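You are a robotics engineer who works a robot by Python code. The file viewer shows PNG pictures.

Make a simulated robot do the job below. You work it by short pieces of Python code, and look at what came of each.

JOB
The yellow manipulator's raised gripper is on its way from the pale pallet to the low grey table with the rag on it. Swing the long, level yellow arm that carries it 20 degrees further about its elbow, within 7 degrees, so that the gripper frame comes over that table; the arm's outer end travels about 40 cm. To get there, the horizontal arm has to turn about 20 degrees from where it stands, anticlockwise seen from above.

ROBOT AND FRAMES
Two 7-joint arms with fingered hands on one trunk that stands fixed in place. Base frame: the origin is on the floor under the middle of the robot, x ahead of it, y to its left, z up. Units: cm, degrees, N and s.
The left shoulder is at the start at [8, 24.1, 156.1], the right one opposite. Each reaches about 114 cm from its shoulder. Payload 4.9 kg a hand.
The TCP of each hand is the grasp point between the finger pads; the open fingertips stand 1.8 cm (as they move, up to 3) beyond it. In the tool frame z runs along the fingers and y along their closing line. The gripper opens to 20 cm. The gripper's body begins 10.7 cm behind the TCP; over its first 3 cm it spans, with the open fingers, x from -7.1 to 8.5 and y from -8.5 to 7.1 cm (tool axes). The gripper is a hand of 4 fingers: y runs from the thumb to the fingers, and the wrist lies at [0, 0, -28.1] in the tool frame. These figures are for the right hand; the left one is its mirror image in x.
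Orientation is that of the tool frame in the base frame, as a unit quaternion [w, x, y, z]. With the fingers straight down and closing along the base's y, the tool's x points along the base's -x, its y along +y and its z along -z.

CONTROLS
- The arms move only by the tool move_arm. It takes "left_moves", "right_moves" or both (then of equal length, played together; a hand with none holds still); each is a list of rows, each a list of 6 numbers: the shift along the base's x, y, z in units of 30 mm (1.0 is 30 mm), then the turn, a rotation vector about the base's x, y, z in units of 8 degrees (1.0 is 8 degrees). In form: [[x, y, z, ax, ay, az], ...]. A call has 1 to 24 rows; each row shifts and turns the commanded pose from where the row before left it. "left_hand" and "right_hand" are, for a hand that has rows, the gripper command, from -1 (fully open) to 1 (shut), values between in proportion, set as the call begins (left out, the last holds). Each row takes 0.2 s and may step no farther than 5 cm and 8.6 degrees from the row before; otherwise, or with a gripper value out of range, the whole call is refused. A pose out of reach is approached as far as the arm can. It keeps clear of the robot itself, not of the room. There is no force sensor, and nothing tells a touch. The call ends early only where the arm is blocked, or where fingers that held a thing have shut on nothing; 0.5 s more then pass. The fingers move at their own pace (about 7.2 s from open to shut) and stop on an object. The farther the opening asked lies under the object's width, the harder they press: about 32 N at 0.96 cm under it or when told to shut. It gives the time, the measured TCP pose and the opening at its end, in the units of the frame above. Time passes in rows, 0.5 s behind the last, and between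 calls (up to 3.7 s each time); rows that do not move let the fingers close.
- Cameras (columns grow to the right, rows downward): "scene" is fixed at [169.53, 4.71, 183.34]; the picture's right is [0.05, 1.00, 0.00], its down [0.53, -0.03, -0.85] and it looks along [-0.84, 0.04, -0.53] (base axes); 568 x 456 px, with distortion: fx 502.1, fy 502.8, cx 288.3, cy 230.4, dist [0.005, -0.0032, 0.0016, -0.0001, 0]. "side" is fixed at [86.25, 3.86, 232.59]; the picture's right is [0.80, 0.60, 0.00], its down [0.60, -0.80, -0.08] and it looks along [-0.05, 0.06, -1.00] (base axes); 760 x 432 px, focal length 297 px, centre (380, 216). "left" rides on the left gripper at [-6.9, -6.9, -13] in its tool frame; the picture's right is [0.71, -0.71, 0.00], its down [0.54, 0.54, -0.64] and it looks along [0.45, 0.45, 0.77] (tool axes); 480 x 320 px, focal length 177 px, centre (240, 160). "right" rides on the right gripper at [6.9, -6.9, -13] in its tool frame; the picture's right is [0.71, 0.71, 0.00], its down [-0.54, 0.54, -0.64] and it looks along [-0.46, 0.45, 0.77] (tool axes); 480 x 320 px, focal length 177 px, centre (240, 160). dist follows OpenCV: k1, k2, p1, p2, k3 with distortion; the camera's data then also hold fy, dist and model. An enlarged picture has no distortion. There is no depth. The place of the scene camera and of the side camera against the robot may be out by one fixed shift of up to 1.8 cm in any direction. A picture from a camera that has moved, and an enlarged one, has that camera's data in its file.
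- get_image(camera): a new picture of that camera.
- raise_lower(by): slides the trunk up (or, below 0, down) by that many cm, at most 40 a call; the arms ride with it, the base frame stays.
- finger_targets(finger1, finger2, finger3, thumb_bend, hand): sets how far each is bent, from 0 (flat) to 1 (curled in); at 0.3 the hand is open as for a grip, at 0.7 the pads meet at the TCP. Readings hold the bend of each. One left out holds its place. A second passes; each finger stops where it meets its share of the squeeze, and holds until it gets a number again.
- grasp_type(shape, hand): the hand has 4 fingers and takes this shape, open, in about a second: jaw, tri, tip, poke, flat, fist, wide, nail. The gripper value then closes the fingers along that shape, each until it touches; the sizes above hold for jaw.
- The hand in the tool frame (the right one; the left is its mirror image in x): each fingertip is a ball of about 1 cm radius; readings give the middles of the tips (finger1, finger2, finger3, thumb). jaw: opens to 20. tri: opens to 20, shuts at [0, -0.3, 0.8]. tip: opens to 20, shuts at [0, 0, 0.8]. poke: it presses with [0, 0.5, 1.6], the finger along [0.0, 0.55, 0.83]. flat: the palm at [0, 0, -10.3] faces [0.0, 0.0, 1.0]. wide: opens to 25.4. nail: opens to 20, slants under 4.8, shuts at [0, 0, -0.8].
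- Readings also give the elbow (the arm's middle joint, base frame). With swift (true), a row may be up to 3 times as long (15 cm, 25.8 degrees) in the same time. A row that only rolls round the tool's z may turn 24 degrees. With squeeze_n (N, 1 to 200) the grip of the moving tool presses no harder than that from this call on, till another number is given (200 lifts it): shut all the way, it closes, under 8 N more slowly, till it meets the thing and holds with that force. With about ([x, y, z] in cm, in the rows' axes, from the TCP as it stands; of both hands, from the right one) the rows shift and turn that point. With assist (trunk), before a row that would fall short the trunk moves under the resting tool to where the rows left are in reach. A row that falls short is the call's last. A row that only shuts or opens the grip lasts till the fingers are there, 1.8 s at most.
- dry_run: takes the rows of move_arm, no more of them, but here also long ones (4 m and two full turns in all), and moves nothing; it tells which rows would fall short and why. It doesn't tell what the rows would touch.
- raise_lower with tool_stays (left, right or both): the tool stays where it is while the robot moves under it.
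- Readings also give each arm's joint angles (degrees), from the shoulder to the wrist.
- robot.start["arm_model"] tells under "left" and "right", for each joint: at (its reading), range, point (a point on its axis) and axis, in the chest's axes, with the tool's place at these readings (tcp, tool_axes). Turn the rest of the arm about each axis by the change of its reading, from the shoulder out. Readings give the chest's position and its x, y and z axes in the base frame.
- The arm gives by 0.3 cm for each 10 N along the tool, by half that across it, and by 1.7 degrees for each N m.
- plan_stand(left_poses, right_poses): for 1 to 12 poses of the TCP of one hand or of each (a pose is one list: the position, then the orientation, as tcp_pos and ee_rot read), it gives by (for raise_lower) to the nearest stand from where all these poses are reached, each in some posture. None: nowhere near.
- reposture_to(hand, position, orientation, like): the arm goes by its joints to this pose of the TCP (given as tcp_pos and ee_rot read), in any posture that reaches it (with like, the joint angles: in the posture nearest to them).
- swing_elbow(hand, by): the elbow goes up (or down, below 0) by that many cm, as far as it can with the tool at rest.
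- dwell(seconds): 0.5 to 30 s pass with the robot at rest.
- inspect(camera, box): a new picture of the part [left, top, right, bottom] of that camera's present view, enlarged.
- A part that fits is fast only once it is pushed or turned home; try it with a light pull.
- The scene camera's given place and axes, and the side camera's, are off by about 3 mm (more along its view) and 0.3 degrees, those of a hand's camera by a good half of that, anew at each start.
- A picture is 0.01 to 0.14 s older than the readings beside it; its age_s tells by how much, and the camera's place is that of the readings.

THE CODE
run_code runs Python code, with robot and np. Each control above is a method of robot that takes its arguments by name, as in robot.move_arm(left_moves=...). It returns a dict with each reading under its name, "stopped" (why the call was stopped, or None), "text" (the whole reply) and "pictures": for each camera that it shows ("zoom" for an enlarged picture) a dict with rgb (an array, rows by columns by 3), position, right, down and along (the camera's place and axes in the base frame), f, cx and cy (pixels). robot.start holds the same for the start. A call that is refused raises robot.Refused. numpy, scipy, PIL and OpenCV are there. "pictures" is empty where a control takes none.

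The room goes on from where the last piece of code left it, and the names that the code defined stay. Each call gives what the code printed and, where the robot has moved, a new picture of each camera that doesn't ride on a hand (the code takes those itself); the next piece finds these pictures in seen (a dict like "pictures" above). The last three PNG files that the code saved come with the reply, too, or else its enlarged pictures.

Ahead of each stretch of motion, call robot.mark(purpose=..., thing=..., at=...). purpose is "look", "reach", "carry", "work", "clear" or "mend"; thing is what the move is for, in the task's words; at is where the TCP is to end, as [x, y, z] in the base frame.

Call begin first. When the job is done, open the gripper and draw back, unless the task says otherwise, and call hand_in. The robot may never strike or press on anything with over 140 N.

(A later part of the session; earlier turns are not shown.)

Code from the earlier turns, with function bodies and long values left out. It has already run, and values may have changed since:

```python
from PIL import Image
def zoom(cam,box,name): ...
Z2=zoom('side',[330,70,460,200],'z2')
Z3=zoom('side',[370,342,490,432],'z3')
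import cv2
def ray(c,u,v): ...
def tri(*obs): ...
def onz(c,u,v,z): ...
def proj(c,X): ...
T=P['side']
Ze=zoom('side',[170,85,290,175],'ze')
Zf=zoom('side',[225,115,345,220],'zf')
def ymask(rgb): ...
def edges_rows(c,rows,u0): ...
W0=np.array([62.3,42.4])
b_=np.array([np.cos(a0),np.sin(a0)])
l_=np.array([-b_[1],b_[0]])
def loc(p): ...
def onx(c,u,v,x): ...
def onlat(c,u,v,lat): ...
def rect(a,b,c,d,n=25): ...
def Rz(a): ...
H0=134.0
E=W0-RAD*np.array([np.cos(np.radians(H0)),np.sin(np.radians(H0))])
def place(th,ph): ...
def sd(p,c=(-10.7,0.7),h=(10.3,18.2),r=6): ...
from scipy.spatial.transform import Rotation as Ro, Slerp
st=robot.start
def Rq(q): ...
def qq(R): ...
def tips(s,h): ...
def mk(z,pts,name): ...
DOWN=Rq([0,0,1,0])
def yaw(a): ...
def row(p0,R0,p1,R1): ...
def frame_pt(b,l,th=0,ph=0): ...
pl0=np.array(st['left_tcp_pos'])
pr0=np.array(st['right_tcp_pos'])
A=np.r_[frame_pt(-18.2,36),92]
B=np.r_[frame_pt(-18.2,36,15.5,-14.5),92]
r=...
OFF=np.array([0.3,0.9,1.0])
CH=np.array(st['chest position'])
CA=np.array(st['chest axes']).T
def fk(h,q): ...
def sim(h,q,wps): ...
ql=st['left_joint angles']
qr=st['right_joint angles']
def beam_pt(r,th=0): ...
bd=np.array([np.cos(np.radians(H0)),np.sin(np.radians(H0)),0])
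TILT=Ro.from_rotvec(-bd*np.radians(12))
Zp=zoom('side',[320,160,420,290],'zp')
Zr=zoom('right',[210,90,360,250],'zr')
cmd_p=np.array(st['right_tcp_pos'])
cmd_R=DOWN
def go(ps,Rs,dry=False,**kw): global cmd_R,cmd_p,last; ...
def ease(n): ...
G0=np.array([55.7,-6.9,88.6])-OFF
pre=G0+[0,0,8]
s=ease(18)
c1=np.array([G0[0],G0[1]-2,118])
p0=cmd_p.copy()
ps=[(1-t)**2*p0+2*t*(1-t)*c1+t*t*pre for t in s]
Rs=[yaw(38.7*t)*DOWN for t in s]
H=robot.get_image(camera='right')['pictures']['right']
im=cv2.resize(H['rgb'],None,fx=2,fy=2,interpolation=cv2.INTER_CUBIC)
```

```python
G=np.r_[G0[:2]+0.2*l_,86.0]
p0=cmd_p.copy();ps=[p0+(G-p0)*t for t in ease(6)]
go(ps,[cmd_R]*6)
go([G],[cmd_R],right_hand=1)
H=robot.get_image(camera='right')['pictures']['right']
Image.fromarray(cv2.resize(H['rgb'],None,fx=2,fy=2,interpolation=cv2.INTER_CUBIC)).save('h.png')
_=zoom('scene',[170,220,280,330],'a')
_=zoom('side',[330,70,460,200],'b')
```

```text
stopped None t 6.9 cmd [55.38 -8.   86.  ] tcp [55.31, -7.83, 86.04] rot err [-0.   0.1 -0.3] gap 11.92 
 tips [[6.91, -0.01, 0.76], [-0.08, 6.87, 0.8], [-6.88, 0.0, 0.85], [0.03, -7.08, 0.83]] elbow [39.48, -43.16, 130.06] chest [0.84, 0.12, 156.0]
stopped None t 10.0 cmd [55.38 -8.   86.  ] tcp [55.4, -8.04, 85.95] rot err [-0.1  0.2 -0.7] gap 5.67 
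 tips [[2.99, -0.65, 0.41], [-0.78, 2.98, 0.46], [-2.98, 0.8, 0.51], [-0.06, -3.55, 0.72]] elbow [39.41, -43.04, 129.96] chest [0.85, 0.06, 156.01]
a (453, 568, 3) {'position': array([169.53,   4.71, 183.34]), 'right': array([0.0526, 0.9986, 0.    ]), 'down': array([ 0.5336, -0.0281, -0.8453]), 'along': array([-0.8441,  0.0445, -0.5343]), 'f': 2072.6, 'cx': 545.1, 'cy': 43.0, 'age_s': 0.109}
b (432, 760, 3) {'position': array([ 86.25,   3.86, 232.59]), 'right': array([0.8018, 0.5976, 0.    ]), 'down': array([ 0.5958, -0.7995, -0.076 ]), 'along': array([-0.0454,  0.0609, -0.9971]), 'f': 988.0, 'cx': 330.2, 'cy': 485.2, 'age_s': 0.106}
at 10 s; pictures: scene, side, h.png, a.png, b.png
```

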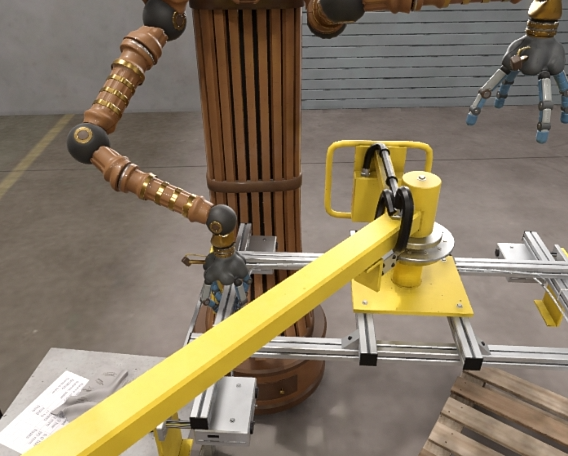

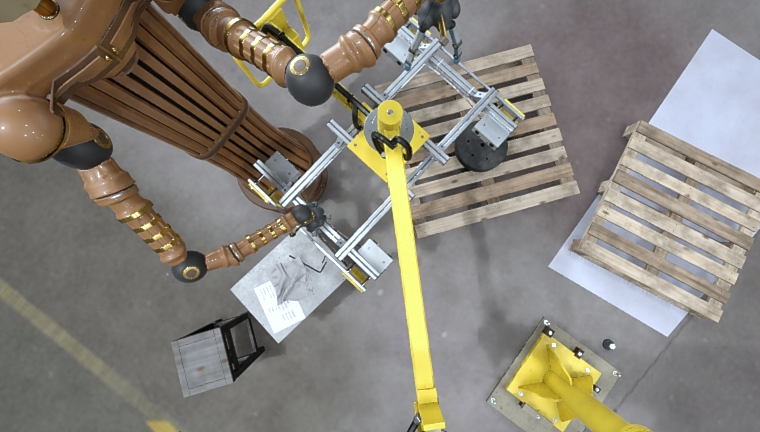

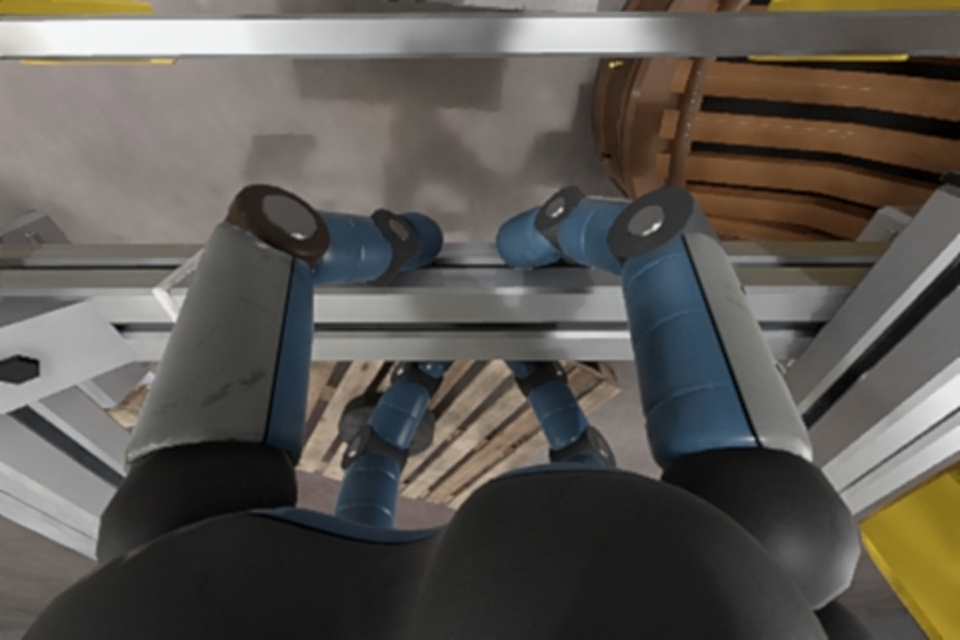

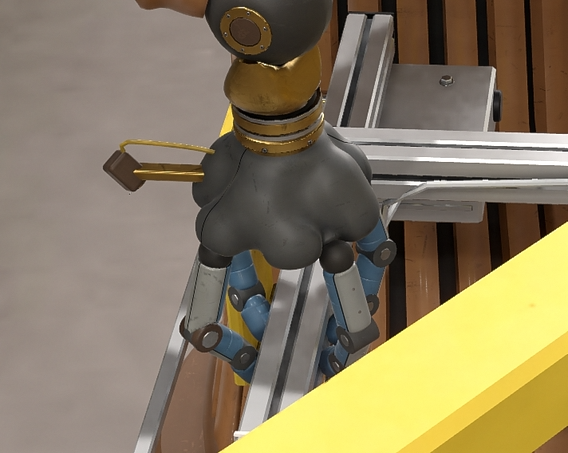

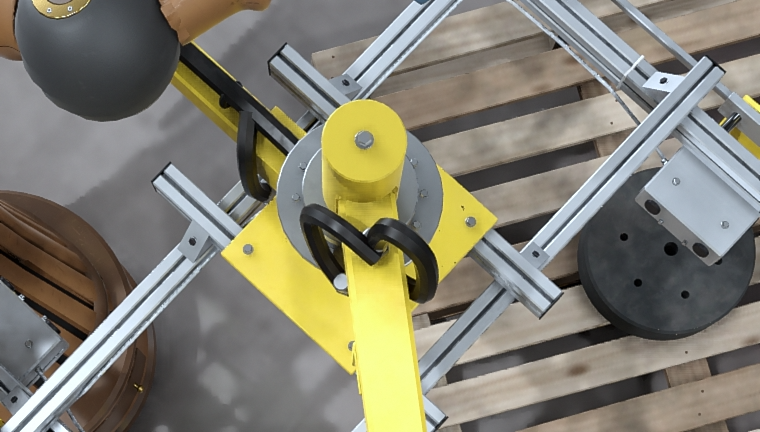

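```python
def onzf(c,u,v,z):
    p,d=ray(c,u,v);return p+d*(z-p[2])/d[2]
def patch(c,xy,z,ang,half,res=0.08):
    g=np.arange(-round(half/res),round(half/res)+1)*res;X,Y=np.meshgrid(g,g);Q=np.stack([X,Y],-1)@Rz(ang).T+xy
    D=np.concatenate([Q,np.full(X.shape+(1,),z)],-1)-c['position'];w=D@c['along']
    return cv2.remap(c['rgb'],(c['cx']+c['f']*(D@c['right'])/w).astype('f4'),(c['cy']+c['f']*(D@c['down'])/w).astype('f4'),cv2.INTER_LINEAR)
FE={'knob':(Z2,364.5,139.5,129.6,3.5,'arm'),'weld':(Z3,364,258,122,4.2,'arm'),
    'pb1':(Z2,471,221,98.6,2.2,'fr'),'pb2':(Z2,247,249,98.6,2.2,'fr'),'boxR':(Z2,700,203,85.1,5,'fr'),'boxL':(Zp,400,316,85.1,5,'fr')}
def track(th,ph):
    out={}
    for k,(c,u,v,z,h,body) in FE.items():
        p0=onzf(c,u,v,z)[:2]
        if body=='arm': a=th;p=E+Rz(th)@(p0-E)
        else: a=th+ph;p=E+Rz(th)@(W0-E)+Rz(a)@(p0-W0)
        uu,vv=proj(T,np.r_[p,z]);vv=min(max(vv,46),386);uu=int(uu);vv=int(vv)
        zc=robot.inspect(camera='side',box=[uu-60,vv-45,uu+60,vv+45])['pictures']['zoom']
        m=cv2.matchTemplate(patch(zc,p,z,a,h+6),patch(c,p0,z,0,h),cv2.TM_CCOEFF_NORMED);_,sc,_,lc=cv2.minMaxLoc(m)
        q=p+Rz(a)@((np.array(lc)-(m.shape[0]-1)/2)*0.08);out[k]=(p0,q);print(k,q.round(2),'off pred',(q-p).round(2),round(sc,2))
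    def dang(a,b):
        u=out[a][0]-out[b][0];v=out[a][1]-out[b][1];return np.degrees(np.arctan2(u[0]*v[1]-u[1]*v[0],u@v))
    t=dang('knob','weld');f=dang('boxR','boxL')
    print('arm',round(t,2),'frame',round(f,2),round(dang('pb1','pb2'),2),'swivel',round(f-t,2))
    if abs(t)>1: print('pivot',np.linalg.solve(np.eye(2)-Rz(t),out['weld'][1]-Rz(t)@out['weld'][0]).round(1),E.round(1))
    return out
gl=Rz(-173.7)@(G[:2]+OFF[:2]-W0)
def gpose(th,ph): return np.r_[frame_pt(gl[0],gl[1],th,ph)-OFF[:2],G[2]],yaw(38.7+th+ph)*DOWN
def swing(a,b,n):
    W=[gpose(*(np.array(a)+(np.array(b)-np.array(a))*t)) for t in ease(n)];go([w[0] for w in W],[w[1] for w in W])
robot.mark(purpose='work',thing='long level yellow arm',at=[float(x) for x in gpose(16,-16)[0]])
swing((0,0),(2.5,-2.2),12)
o=track(2.5,-2.2)
H=robot.get_image(camera='right')['pictures']['right']
Image.fromarray(cv2.resize(H['rgb'],None,fx=2,fy=2,interpolation=cv2.INTER_CUBIC)).save('h.png')
```

```text
stopped None t 12.9 cmd [ 52.04 -11.66  86.  ] tcp [52.0, -11.37, 85.87] rot err [ 0.3  0.2 -0.4] gap 5.64 
 tips [[2.99, -0.49, 0.38], [-0.77, 2.99, 0.58], [-2.98, 0.8, 0.51], [-0.06, -3.62, 0.64]] elbow [37.24, -47.03, 130.83] chest [0.75, 0.09, 156.08]
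knob [58.98 38.92] off pred [0.31 0.33] 0.75
weld [132.43 -31.54] off pred [-0.08 -0.08] 0.99
pb1 [70.51 49.82] off pred [0.32 0.16] 0.93
pb2 [48.   28.11] off pred [0.24 0.32] 0.98
boxR [95.79 77.99] off pred [0.56 0.  ] 0.97
boxL [89.19 -7.57] off pred [ 3.04 -0.3 ] 0.75
arm 2.18 frame 1.97 -0.01 swivel -0.21
pivot [147.3 -45.4] [143.6 -41.8]
at 13 s; pictures: scene, side, h.png
```

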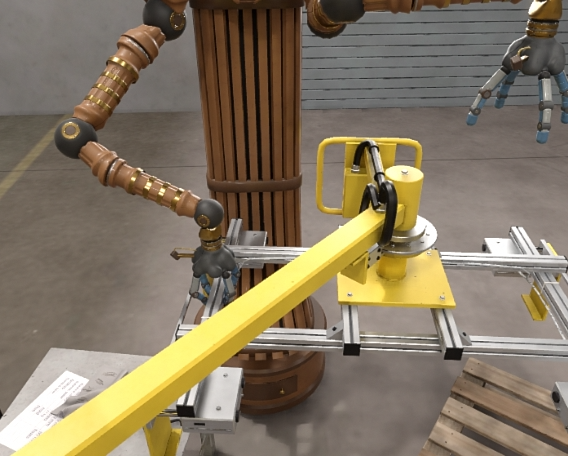

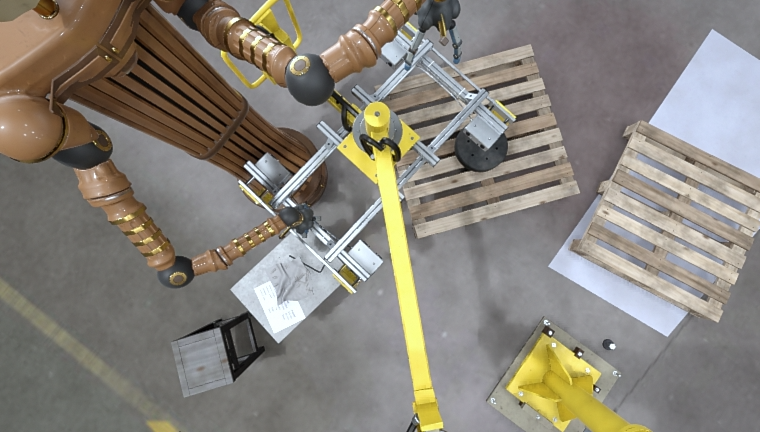

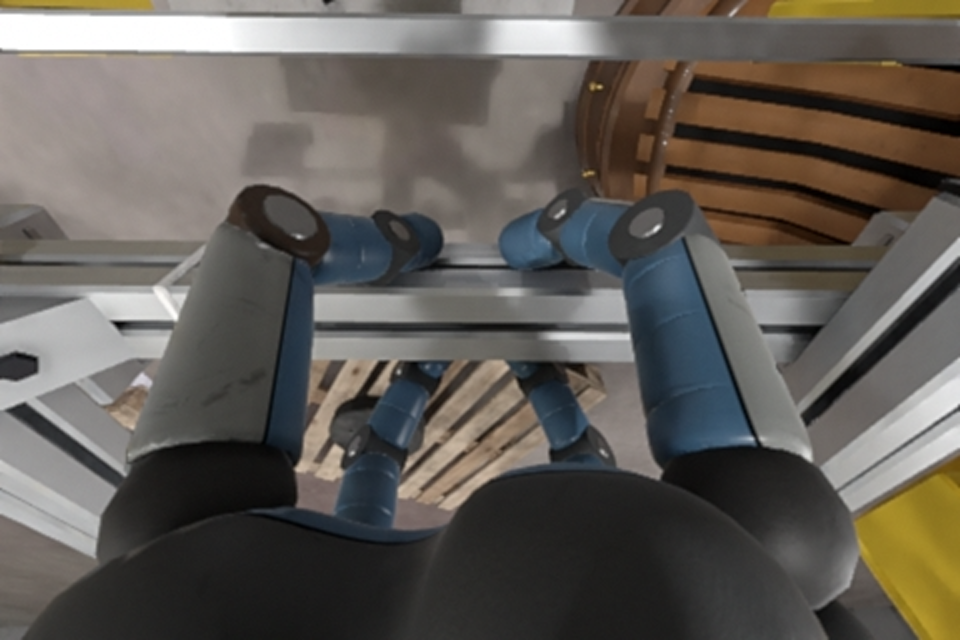

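```python
Zs=zoom('left',[410,50,480,140],'zs');Image.fromarray(Zs['rgb']).resize((1440,960),Image.LANCZOS).save('zs.png')
Zt=zoom('side',[170,20,310,175],'zt')
def plan(c,z,x0,x1,y0,y1,res=0.08,off=OFF):
    xs=np.arange(x0,x1,res);ys=np.arange(y1,y0,-res);X,Y=np.meshgrid(xs,ys)
    D=np.stack([X,Y,np.full(X.shape,z)],-1)+off-c['position'];w=D@c['along']
    im=cv2.remap(c['rgb'],(c['cx']+c['f']*(D@c['right'])/w).astype('f4'),(c['cy']+c['f']*(D@c['down'])/w).astype('f4'),cv2.INTER_CUBIC)
    for x in range(int(np.ceil(x0/5))*5,int(x1),5):
        for y in range(int(np.ceil(y0/5))*5,int(y1),5):
            q=(int((x-x0)/res),int((y1-y)/res));cv2.circle(im,q,2,(0,255,255),-1)
            if x%10==0 and y%10==0: cv2.putText(im,'%d,%d'%(x,y),q,0,0.4,(0,255,255))
    return im
Image.fromarray(np.hstack([plan(Ze,96.4,-30,10,-25,25),plan(Zs,96.4,-30,10,-25,25,off=np.zeros(3))])).save('pl.png')
```

```text
zs (320, 480, 3) {'position': array([ 68.02,  55.84, 155.42]), 'right': array([-0.7082, -0.706 ,  0.0012]), 'down': array([-0.5396,  0.5425,  0.6439]), 'along': array([-0.4552,  0.4554, -0.7651]), 'f': 630.7, 'cx': -373.3, 'cy': 391.1, 'age_s': 0.044}
zt (432, 760, 3) {'position': array([ 86.25,   3.86, 232.59]), 'right': array([0.8018, 0.5976, 0.    ]), 'down': array([ 0.5958, -0.7995, -0.076 ]), 'along': array([-0.0454,  0.0609, -0.9971]), 'f': 828.7, 'cx': 770.2, 'cy': 546.3, 'age_s': 0.082}
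at 13 s; pictures: zs.png, zt.png, pl.png
```

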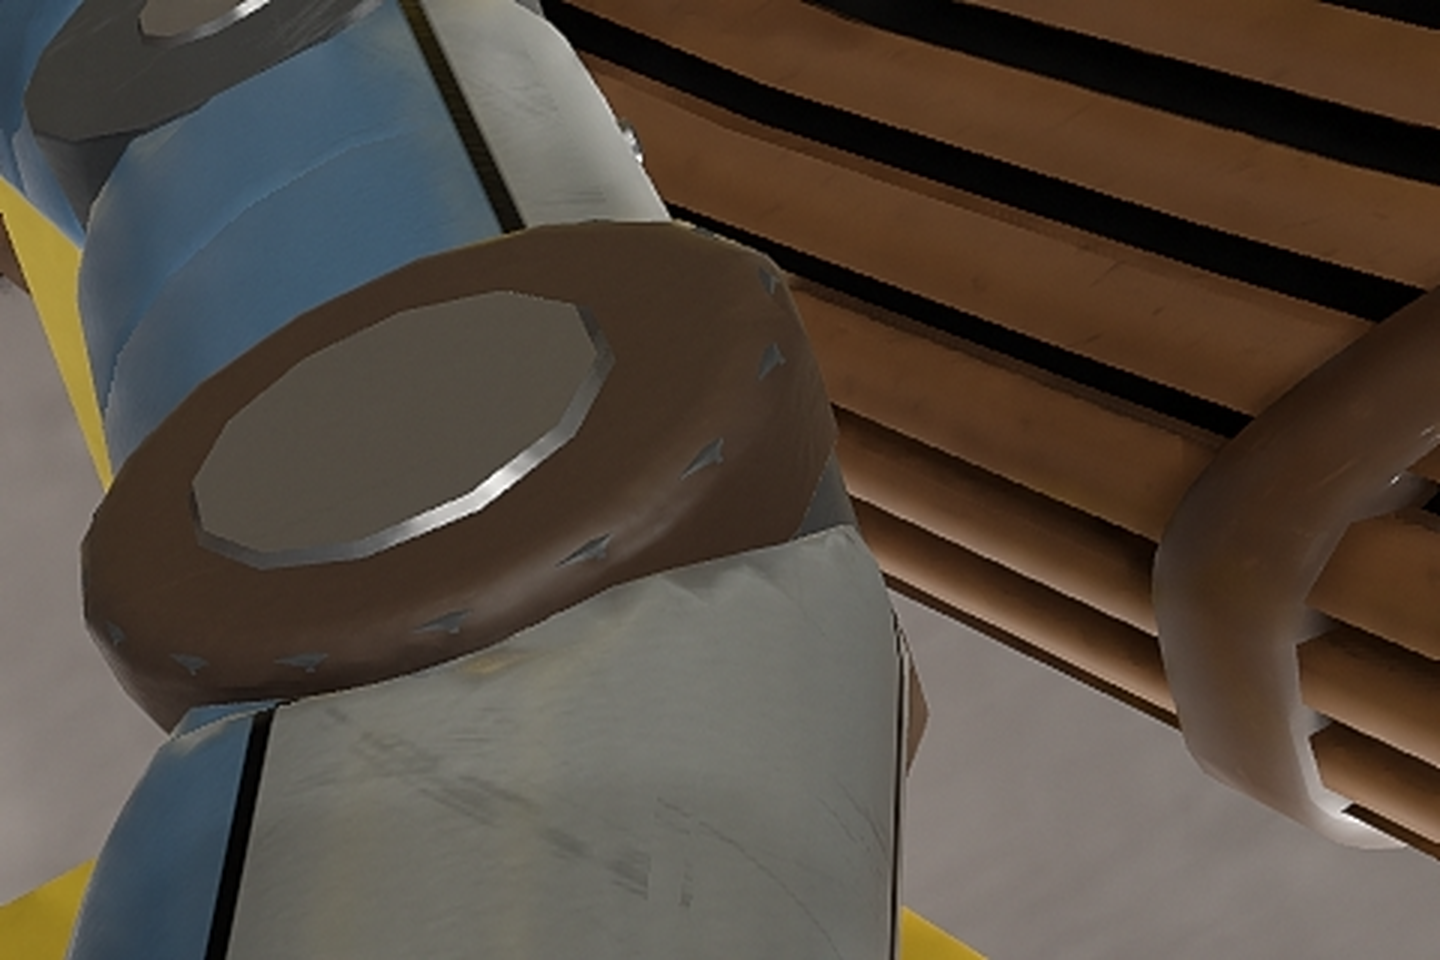

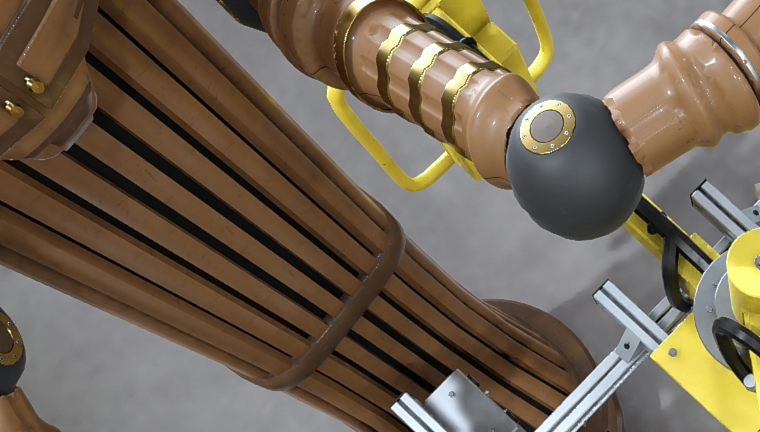

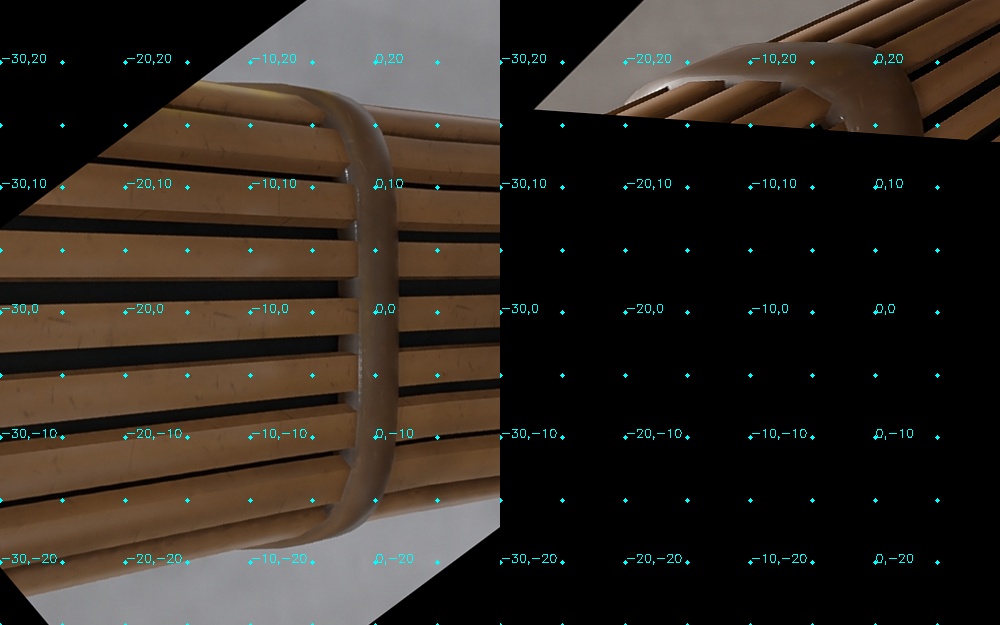

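```python
from scipy.spatial import cKDTree
tt=np.linspace(0,2*np.pi,1500)
def trunk(cx=-12.7,a=11.4,b=18.2,n=4):
    r=(np.abs(np.cos(tt)/a)**n+np.abs(np.sin(tt)/b)**n)**(-1/n);O=np.c_[cx+r*np.cos(tt),r*np.sin(tt)];K=cKDTree(O)
    def f(p):
        p=p-OFF[:2];return K.query(p)[0]*np.sign(np.abs((p[:,0]-cx)/a)**n+np.abs(p[:,1]/b)**n-1)
    return f,O
sdt,TO=trunk()
print('loop',tri((Zt,412,187),(zoom('scene',[300,120,500,330],'z1'),111,193)))
def gaps(th,ph): return {k:round(float(sdt(v).min()-(0.8 if k in('ctl','loop') else 0)),1) for k,v in place(th,ph).items() if k in('boom','ctl','loop','cyl','bar')}
for RAD_ in(117,122):
    E=W0-RAD_*np.array([np.cos(np.radians(H0)),np.sin(np.radians(H0))])
    for th in np.arange(3,21,1):
        ph=max(np.arange(0,-32,-0.5),key=lambda p:min(gaps(th,p).values()));print(RAD_,th,ph,gaps(th,ph))
```

```text
z1 (453, 568, 3) {'position': array([169.53,   4.71, 183.34]), 'right': array([0.0526, 0.9986, 0.    ]), 'down': array([ 0.5336, -0.0281, -0.8453]), 'along': array([-0.8441,  0.0445, -0.5343]), 'f': 1084.6, 'cx': 42.7, 'cy': 238.4, 'age_s': 0.084}
loop (array([-21.4,  28.6,  73. ]), [0.08, 0.08])
117 3 -5.5 {'boom': 26.7, 'ctl': 18.6, 'loop': 10.0, 'cyl': 11.5, 'bar': 9.4}
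117 4 -6.0 {'boom': 24.5, 'ctl': 16.5, 'loop': 8.2, 'cyl': 10.6, 'bar': 8.6}
117 5 -7.0 {'boom': 22.7, 'ctl': 14.9, 'loop': 7.3, 'cyl': 9.4, 'bar': 7.4}
117 6 -8.0 {'boom': 21.0, 'ctl': 13.4, 'loop': 6.5, 'cyl': 8.3, 'bar': 6.3}
117 7 -8.5 {'boom': 18.8, 'ctl': 11.2, 'loop': 5.5, 'cyl': 7.7, 'bar': 5.7}
117 8 -9.0 {'boom': 16.5, 'ctl': 9.1, 'loop': 4.9, 'cyl': 7.0, 'bar': 5.0}
117 9 -9.5 {'boom': 14.3, 'ctl': 7.0, 'loop': 4.8, 'cyl': 6.4, 'bar': 4.7}
117 10 -10.0 {'boom': 12.0, 'ctl': 5.0, 'loop': 5.2, 'cyl': 5.7, 'bar': 4.6}
117 11 -11.5 {'boom': 10.7, 'ctl': 4.3, 'loop': 6.2, 'cyl': 4.4, 'bar': 3.9}
117 12 -12.5 {'boom': 8.9, 'ctl': 3.1, 'loop': 7.1, 'cyl': 3.4, 'bar': 4.1}
117 13 -13.5 {'boom': 7.1, 'ctl': 2.3, 'loop': 8.0, 'cyl': 2.6, 'bar': 4.7}
117 14 -14.5 {'boom': 5.2, 'ctl': 1.9, 'loop': 8.9, 'cyl': 2.0, 'bar': 5.8}
117 15 -15.5 {'boom': 3.4, 'ctl': 2.0, 'loop': 9.8, 'cyl': 1.8, 'bar': 7.1}
117 16 -17.0 {'boom': 1.9, 'ctl': 2.5, 'loop': 10.7, 'cyl': 1.6, 'bar': 8.1}
117 17 -19.5 {'boom': 1.3, 'ctl': 3.5, 'loop': 11.8, 'cyl': 1.0, 'bar': 8.3}
117 18 -22.0 {'boom': 0.6, 'ctl': 4.4, 'loop': 12.8, 'cyl': 0.9, 'bar': 8.7}
117 19 -25.0 {'boom': 0.3, 'ctl': 5.3, 'loop': 13.8, 'cyl': 0.8, 'bar': 8.8}
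117 20 -28.5 {'boom': 0.3, 'ctl': 6.3, 'loop': 14.7, 'cyl': 0.4, 'bar': 8.3}
122 3 -5.5 {'boom': 26.5, 'ctl': 18.4, 'loop': 9.9, 'cyl': 11.4, 'bar': 9.3}
122 4 -6.0 {'boom': 24.2, 'ctl': 16.2, 'loop': 8.0, 'cyl': 10.4, 'bar': 8.3}
122 5 -7.0 {'boom': 22.4, 'ctl': 14.6, 'loop': 7.1, 'cyl': 9.1, 'bar': 7.1}
122 6 -8.0 {'boom': 20.6, 'ctl': 13.0, 'loop': 6.4, 'cyl': 8.0, 'bar': 6.0}
122 7 -8.5 {'boom': 18.3, 'ctl': 10.8, 'loop': 5.5, 'cyl': 7.3, 'bar': 5.3}
122 8 -9.0 {'boom': 15.9, 'ctl': 8.6, 'loop': 5.0, 'cyl': 6.6, 'bar': 4.7}
122 9 -9.0 {'boom': 13.1, 'ctl': 5.9, 'loop': 4.8, 'cyl': 6.3, 'bar': 4.8}
122 10 -10.0 {'boom': 11.3, 'ctl': 4.5, 'loop': 5.6, 'cyl': 5.2, 'bar': 4.4}
122 11 -11.5 {'boom': 9.9, 'ctl': 3.8, 'loop': 6.7, 'cyl': 3.8, 'bar': 3.8}
122 12 -12.5 {'boom': 8.0, 'ctl': 2.8, 'loop': 7.7, 'cyl': 2.9, 'bar': 4.2}
122 13 -13.5 {'boom': 6.1, 'ctl': 2.2, 'loop': 8.6, 'cyl': 2.1, 'bar': 5.1}
122 14 -14.0 {'boom': 3.7, 'ctl': 1.8, 'loop': 9.4, 'cyl': 2.1, 'bar': 6.9}
122 15 -15.0 {'boom': 1.8, 'ctl': 2.1, 'loop': 10.3, 'cyl': 2.2, 'bar': 8.3}
122 16 -17.5 {'boom': 1.2, 'ctl': 3.2, 'loop': 11.5, 'cyl': 1.4, 'bar': 8.6}
122 17 -20.5 {'boom': 0.9, 'ctl': 4.3, 'loop': 12.7, 'cyl': 0.8, 'bar': 8.6}
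122 18 -23.5 {'boom': 0.5, 'ctl': 5.4, 'loop': 13.8, 'cyl': 0.6, 'bar': 8.7}
122 19 -27.0 {'boom': 0.4, 'ctl': 6.4, 'loop': 14.8, 'cyl': 0.3, 'bar': 8.3}
122 20 -30.5 {'boom': 0.3, 'ctl': 7.3, 'loop': 15.7, 'cyl': 0.1, 'bar': 7.9}
at 13 s; pictures: z1.png
```

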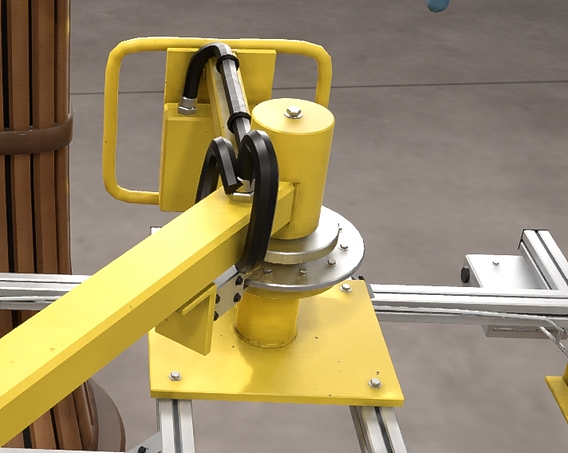

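```python
RAD=120;E=W0-RAD*np.array([np.cos(np.radians(H0)),np.sin(np.radians(H0))])
swing((2.44,-2.15),(10,-10.2),24)
FE['boxL']=(Zf,368,213,85.1,4.5,'fr')
o=track(9.85,-10.2)
Zt=zoom('side',[170,20,380,260],'zt')
_=zoom('scene',[130,100,400,330],'a')
```

```text
stopped None t 18.2 cmd [ 41.48 -23.76  86.  ] tcp [41.53, -23.63, 86.02] rot err [ 0.   0.3 -0.1] gap 5.64 
 tips [[2.99, -0.49, 0.38], [-0.77, 2.99, 0.58], [-2.98, 0.8, 0.51], [-0.06, -3.62, 0.64]] elbow [28.88, -57.46, 134.43] chest [0.75, -0.01, 156.04]
knob [48.68 26.66] off pred [-0.08 -0.01] 0.84
weld [130.75 -33.62] off pred [-0.2  -0.28] 0.97
pb1 [60.21 37.46] off pred [-0.16 -0.16] 0.84
pb2 [37.61 15.84] off pred [-0.08 -0.16] 0.95
boxR [85.81 65.58] off pred [ 0.08 -0.08] 0.85
boxL [ 10.93 -12.38] off pred [-0.4 -0.4] 0.67
arm 9.69 frame -0.42 -0.25 swivel -10.11
pivot [147.4 -45.4] [145.7 -43.9]
zt (432, 760, 3) {'position': array([ 86.25,   3.86, 232.59]), 'right': array([0.8018, 0.5976, 0.    ]), 'down': array([ 0.5958, -0.7995, -0.076 ]), 'along': array([-0.0454,  0.0609, -0.9971]), 'f': 535.2, 'cx': 569.0, 'cy': 352.8, 'age_s': 0.064}
a (453, 568, 3) {'position': array([169.53,   4.71, 183.34]), 'right': array([0.0526, 0.9986, 0.    ]), 'down': array([ 0.5336, -0.0281, -0.8453]), 'along': array([-0.8441,  0.0445, -0.5343]), 'f': 990.4, 'cx': 329.8, 'cy': 257.1, 'age_s': 0.066}
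at 18 s; pictures: scene, side, zt.png, a.png
```

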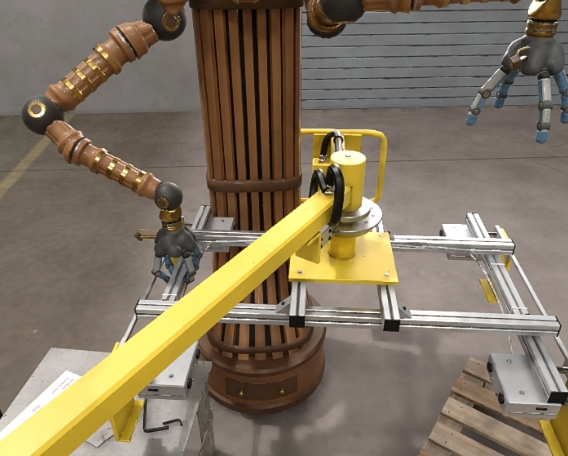

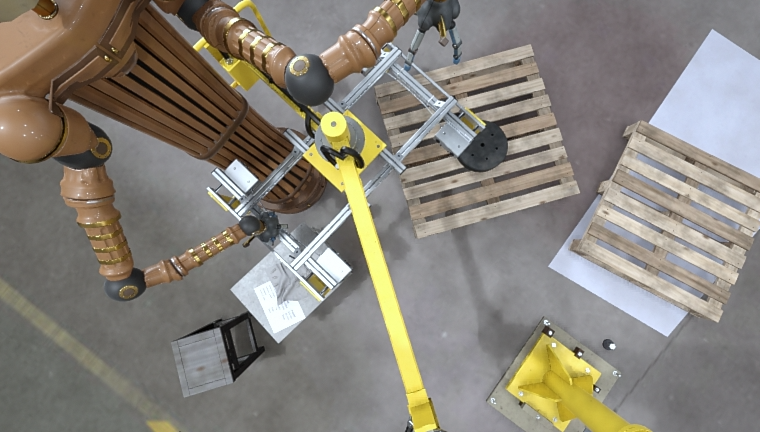

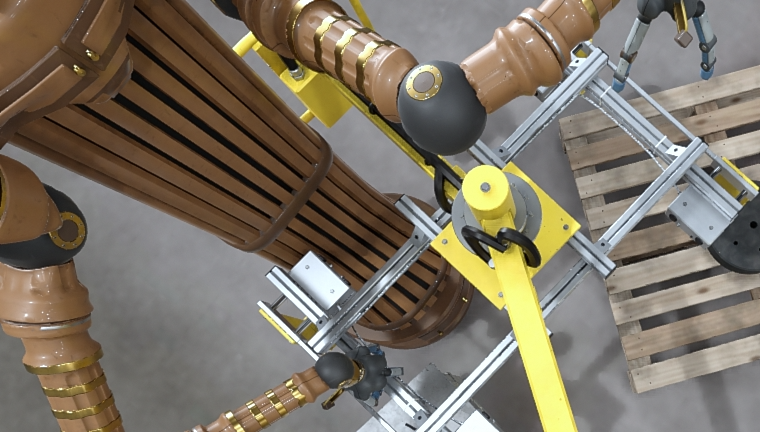

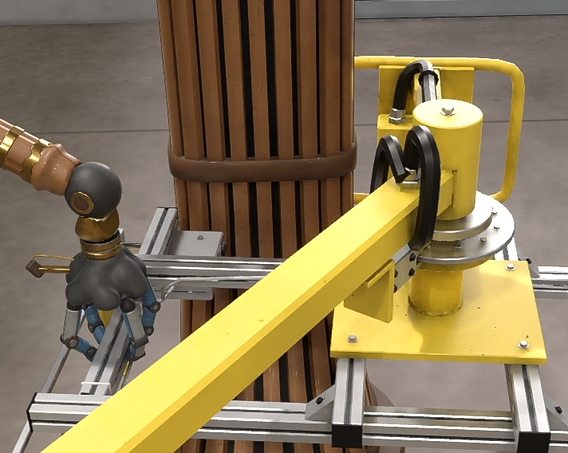

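```python
E=np.array([147.4,-45.4])
from scipy.optimize import least_squares
cur=least_squares(lambda x:gpose(*x)[0][:2]-cmd_p[:2],[10,-10]).x;print(cur)
for t in np.linspace(0,1,5): x=cur+(np.array([14.2,-14.4])-cur)*t;print(x.round(1),gaps(*x))
swing(cur,(14.2,-14.4),20)
o=track(14.1,-14.4)
Zu=zoom('side',[170,40,350,230],'zu')
Zv=zoom('side',[175,125,265,205],'zv')
Zw=zoom('side',[205,55,315,150],'zw')
def ov(c,z,x0,x1,y0,y1):
    im=plan(c,z,x0,x1,y0,y1,res=0.06);cv2.polylines(im,[np.c_[(TO[:,0]-x0)/.06,(y1-TO[:,1])/.06].astype(np.int32)],True,(255,0,0),1);return im
Image.fromarray(np.hstack([ov(Zv,84.1,-20,20,-35,-5),ov(Zw,100,-30,20,5,35)])).save('pl.png')
_=zoom('scene',[130,100,400,330],'a')
Image.fromarray(Zu['rgb']).save('zu.png')
```

```text
[  9.81230058 -10.01805192]
[  9.8 -10. ] {'boom': 11.8, 'ctl': 4.9, 'loop': 5.5, 'cyl': 5.3, 'bar': 4.2}
[ 10.9 -11.1] {'boom': 9.7, 'ctl': 3.5, 'loop': 6.5, 'cyl': 4.1, 'bar': 4.2}
[ 12.  -12.2] {'boom': 7.7, 'ctl': 2.4, 'loop': 7.6, 'cyl': 3.1, 'bar': 4.6}
[ 13.1 -13.3] {'boom': 5.6, 'ctl': 1.9, 'loop': 8.6, 'cyl': 2.3, 'bar': 5.7}
[ 14.2 -14.4] {'boom': 3.5, 'ctl': 1.9, 'loop': 9.6, 'cyl': 2.0, 'bar': 7.1}
stopped None t 22.7 cmd [ 36.27 -31.53  86.  ] tcp [36.26, -31.4, 86.0] rot err [ 0.1  0.4 -0.1] gap 5.64 
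 tips [[2.99, -0.49, 0.38], [-0.77, 2.99, 0.58], [-2.98, 0.8, 0.51], [-0.06, -3.62, 0.64]] elbow [22.81, -62.57, 138.67] chest [0.68, -0.04, 156.08]
knob [43.54 18.93] off pred [0.06 0.1 ] 0.85
weld [129.87 -34.86] off pred [-0.02  0.08] 0.96
pb1 [54.99 29.79] off pred [-0.08  0.  ] 0.8
pb2 [30.95  3.52] off pred [-1.46 -4.63] 0.48
boxR [80.25 57.93] off pred [-0.16  0.08] 0.9
boxL [  5.92 -20.26] off pred [-0.16 -0.4 ] 0.7
arm 14.07 frame -0.12 3.56 swivel -14.19
pivot [147.1 -45.5] [147.4 -45.4]
zu (432, 760, 3) {'position': array([ 86.25,   3.86, 232.59]), 'right': array([0.8018, 0.5976, 0.    ]), 'down': array([ 0.5958, -0.7995, -0.076 ]), 'along': array([-0.0454,  0.0609, -0.9971]), 'f': 676.0, 'cx': 652.8, 'cy': 400.2, 'age_s': 0.043}
zv (432, 760, 3) {'position': array([ 86.25,   3.86, 232.59]), 'right': array([0.8018, 0.5976, 0.    ]), 'down': array([ 0.5958, -0.7995, -0.076 ]), 'along': array([-0.0454,  0.0609, -0.9971]), 'f': 1605.6, 'cx': 1244.0, 'cy': 491.4, 'age_s': 0.043}
zw (432, 760, 3) {'position': array([ 86.25,   3.86, 232.59]), 'right': array([0.8018, 0.5976, 0.    ]), 'down': array([ 0.5958, -0.7995, -0.076 ]), 'along': array([-0.0454,  0.0609, -0.9971]), 'f': 1352.1, 'cx': 925.7, 'cy': 732.1, 'age_s': 0.043}
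a (453, 568, 3) {'position': array([169.53,   4.71, 183.34]), 'right': array([0.0526, 0.9986, 0.    ]), 'down': array([ 0.5336, -0.0281, -0.8453]), 'along': array([-0.8441,  0.0445, -0.5343]), 'f': 990.4, 'cx': 329.8, 'cy': 257.1, 'age_s': 0.046}
at 23 s; pictures: scene, side, pl.png, a.png, zu.png
```

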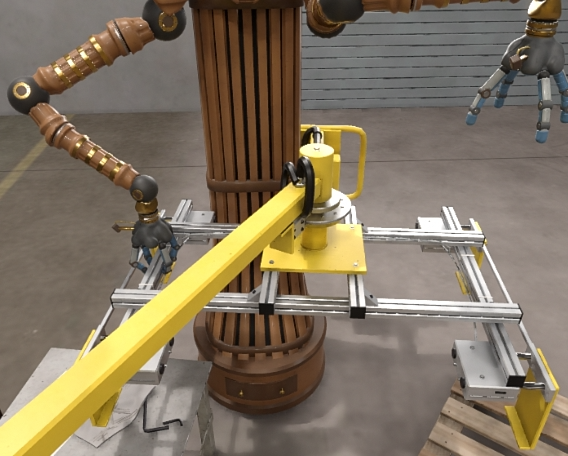

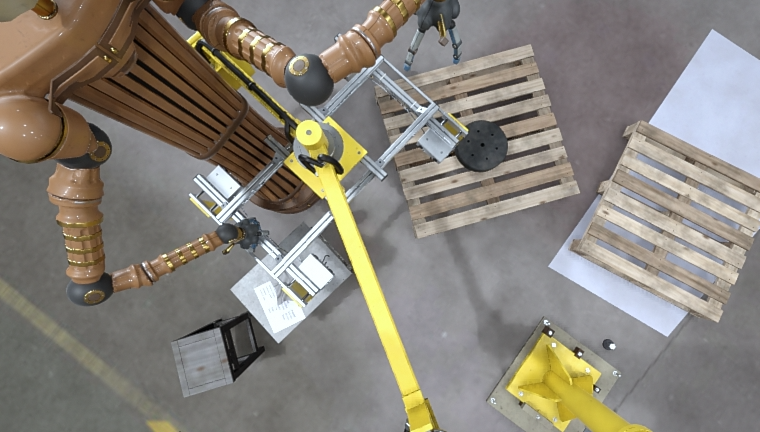

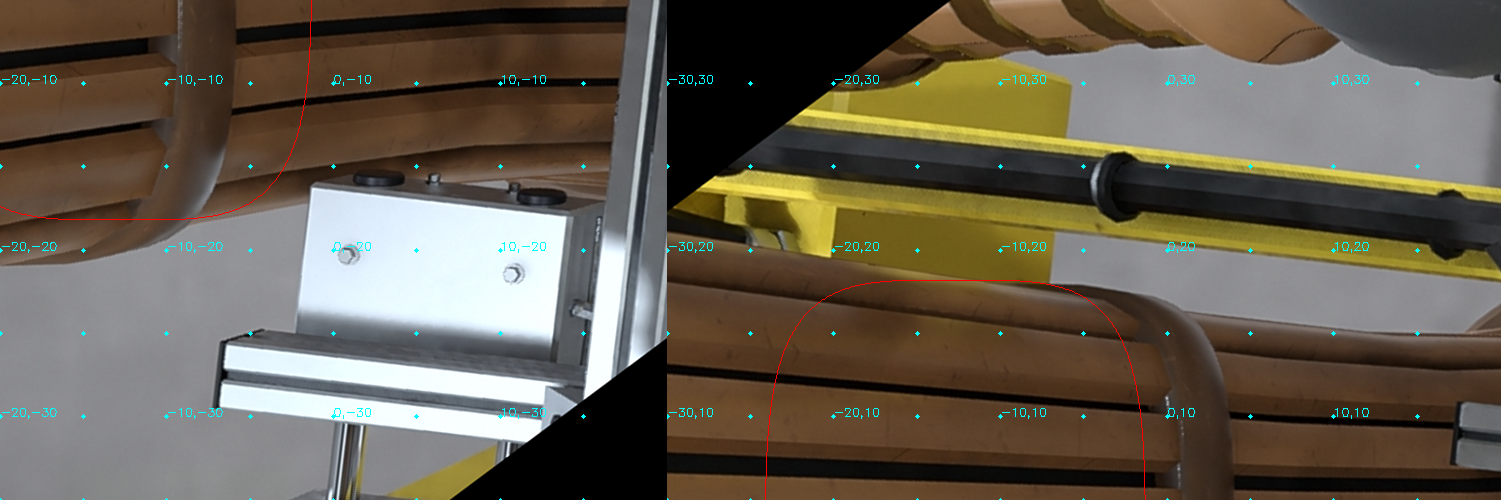

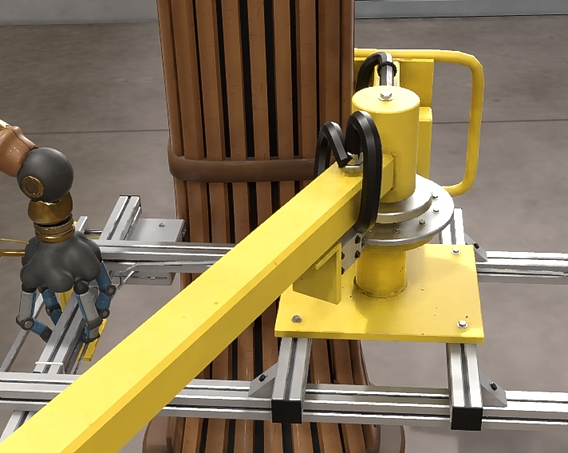

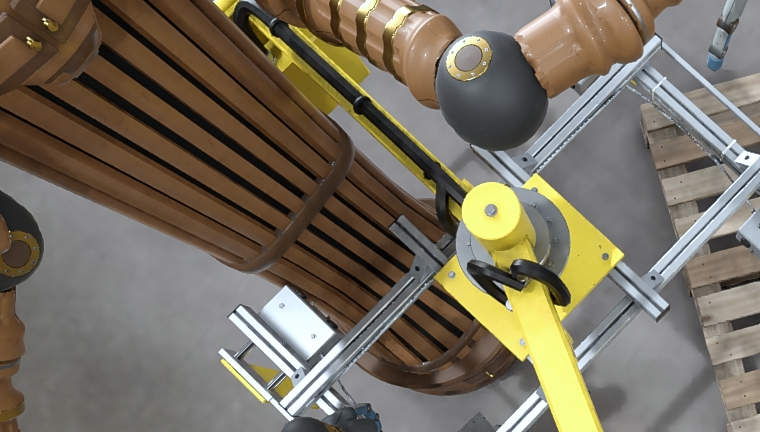

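```python
print(gaps(14.07,-14.19),gaps(15.07,-14.75))
robot.mark(purpose='work',thing='long level yellow arm',at=[float(x) for x in gpose(15.2,-14.95)[0]])
swing((14.2,-14.4),(15.2,-14.95),9)
FE.pop('pb2')
o=track(15.07,-14.75)
Zv=zoom('side',[175,125,265,205],'zv')
Zw=zoom('side',[205,55,315,150],'zw')
Image.fromarray(np.hstack([ov(Zv,84.1,-20,20,-35,-5),ov(Zw,100,-30,20,5,35)])).save('pl.png')
H=robot.get_image(camera='right')['pictures']['right']
Image.fromarray(cv2.resize(H['rgb'],None,fx=2,fy=2,interpolation=cv2.INTER_CUBIC)).save('h.png')
```

```text
{'boom': 3.6, 'ctl': 1.8, 'loop': 9.5, 'cyl': 2.1, 'bar': 7.0} {'boom': 1.3, 'ctl': 2.0, 'loop': 10.3, 'cyl': 2.6, 'bar': 8.9}
stopped None t 25.0 cmd [ 35.55 -33.41  86.  ] tcp [35.68, -33.18, 86.04] rot err [ 0.   0.3 -0.4] gap 5.64 
 tips [[2.99, -0.49, 0.38], [-0.77, 2.99, 0.58], [-2.98, 0.8, 0.51], [-0.04, -3.48, 0.55]] elbow [22.19, -63.32, 139.67] chest [0.67, -0.04, 156.08]
knob [42.45 17.24] off pred [0.04 0.18] 0.85
weld [129.7  -35.15] off pred [-0.02  0.08] 0.96
pb1 [53.88 28.14] off pred [0. 0.] 0.8
boxR [78.91 56.48] off pred [0. 0.] 0.92
boxL [  5.11 -22.27] off pred [-0.32 -0.24] 0.7
Traceback (most recent call last):
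  File "code23", line 5, in <module>
    o=track(15.07,-14.75)
  File "code18", line 22, in track
    print('arm',round(t,2),'frame',round(f,2),round(dang('pb1','pb2'),2),'swivel',round(f-t,2))
                                                    ~~~~^^^^^^^^^^^^^
  File "code18", line 20, in dang
    u=out[a][0]-out[b][0];v=out[a][1]-out[b][1];return np.degrees(np.arctan2(u[0]*v[1]-u[1]*v[0],u@v))
                ~~~^^^
KeyError: 'pb2'
at 25 s; pictures: scene, side, 084_zoom.png, 085_zoom.png, 086_zoom.png
```

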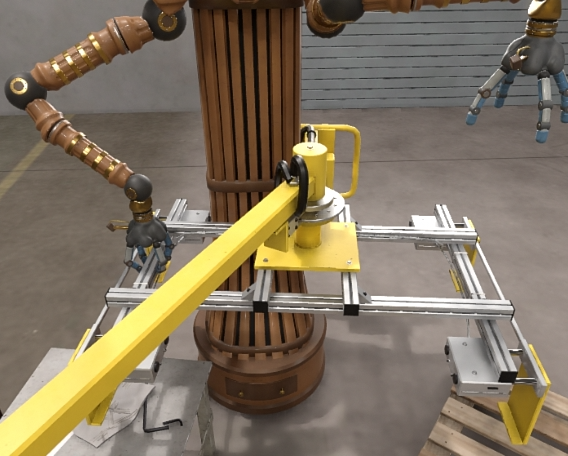

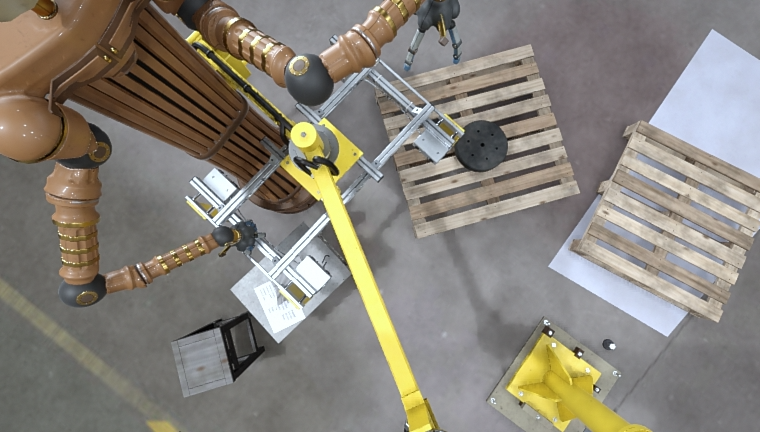

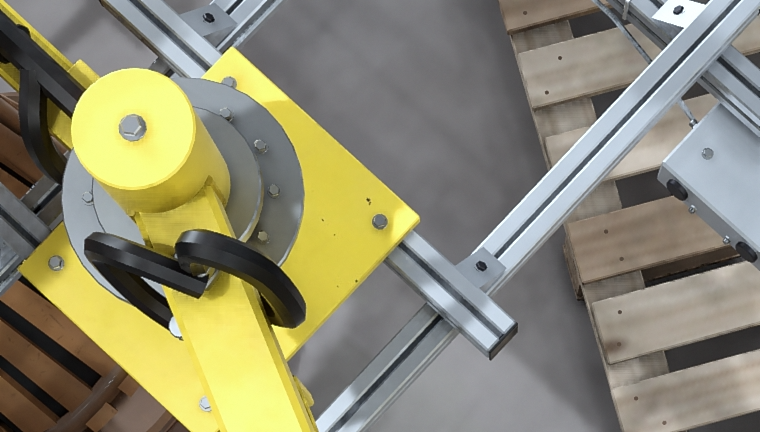

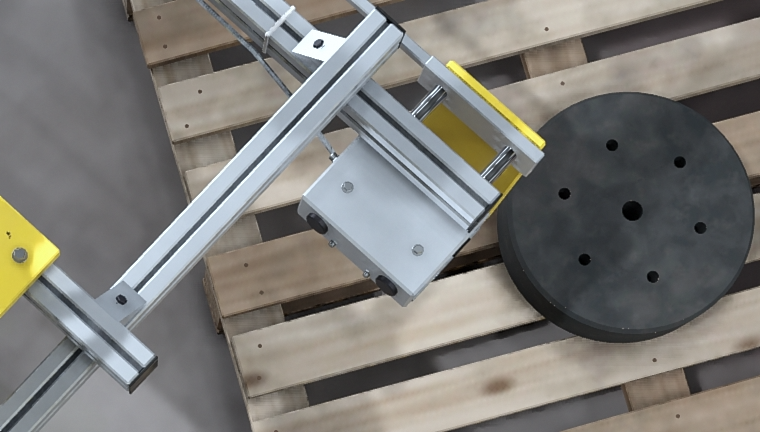

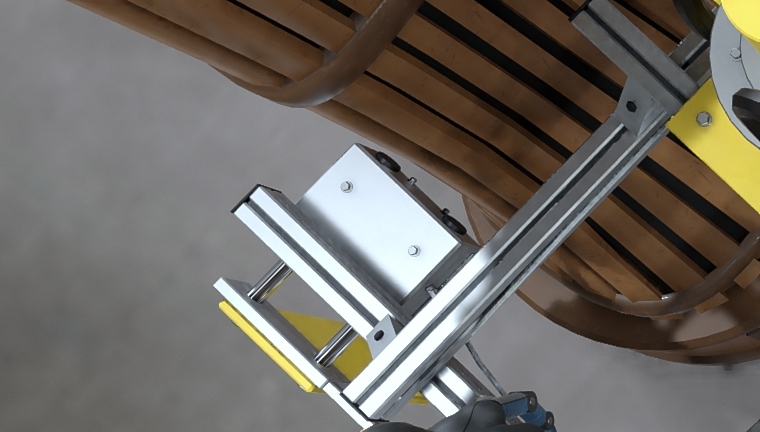

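```python
FE['pb2']=(Z2,536,254,95,2.5,'fr')
o=track(15.0,-14.75)
Zv=zoom('side',[175,125,265,205],'zv')
Zw=zoom('side',[205,55,315,150],'zw')
Image.fromarray(np.hstack([ov(Zv,84.1,-20,20,-35,-5),ov(Zw,100,-30,20,5,35)])).save('pl.png')
H=robot.get_image(camera='right')['pictures']['right']
Image.fromarray(cv2.resize(H['rgb'],None,fx=2,fy=2,interpolation=cv2.INTER_CUBIC)).save('h.png')
```

```text
knob [42.49 17.19] off pred [0. 0.] 0.85
weld [129.71 -35.13] off pred [-0.02  0.08] 0.96
pb1 [53.89 28.1 ] off pred [-0.08 -0.16] 0.81
boxR [78.88 56.48] off pred [-0.16 -0.08] 0.92
boxL [  5.22 -22.34] off pred [-0.24 -0.48] 0.7
pb2 [64.02 31.11] off pred [ 0.16 -0.16] 0.75
arm 15.03 frame 0.37 -0.12 swivel -14.67
pivot [147.1 -45.4] [147.4 -45.4]
zv (432, 760, 3) {'position': array([ 86.25,   3.86, 232.59]), 'right': array([0.8018, 0.5976, 0.    ]), 'down': array([ 0.5958, -0.7995, -0.076 ]), 'along': array([-0.0454,  0.0609, -0.9971]), 'f': 1605.6, 'cx': 1244.0, 'cy': 491.4, 'age_s': 0.083}
zw (432, 760, 3) {'position': array([ 86.25,   3.86, 232.59]), 'right': array([0.8018, 0.5976, 0.    ]), 'down': array([ 0.5958, -0.7995, -0.076 ]), 'along': array([-0.0454,  0.0609, -0.9971]), 'f': 1352.1, 'cx': 925.7, 'cy': 732.1, 'age_s': 0.083}
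at 25 s; pictures: zw.png, pl.png, h.png
```

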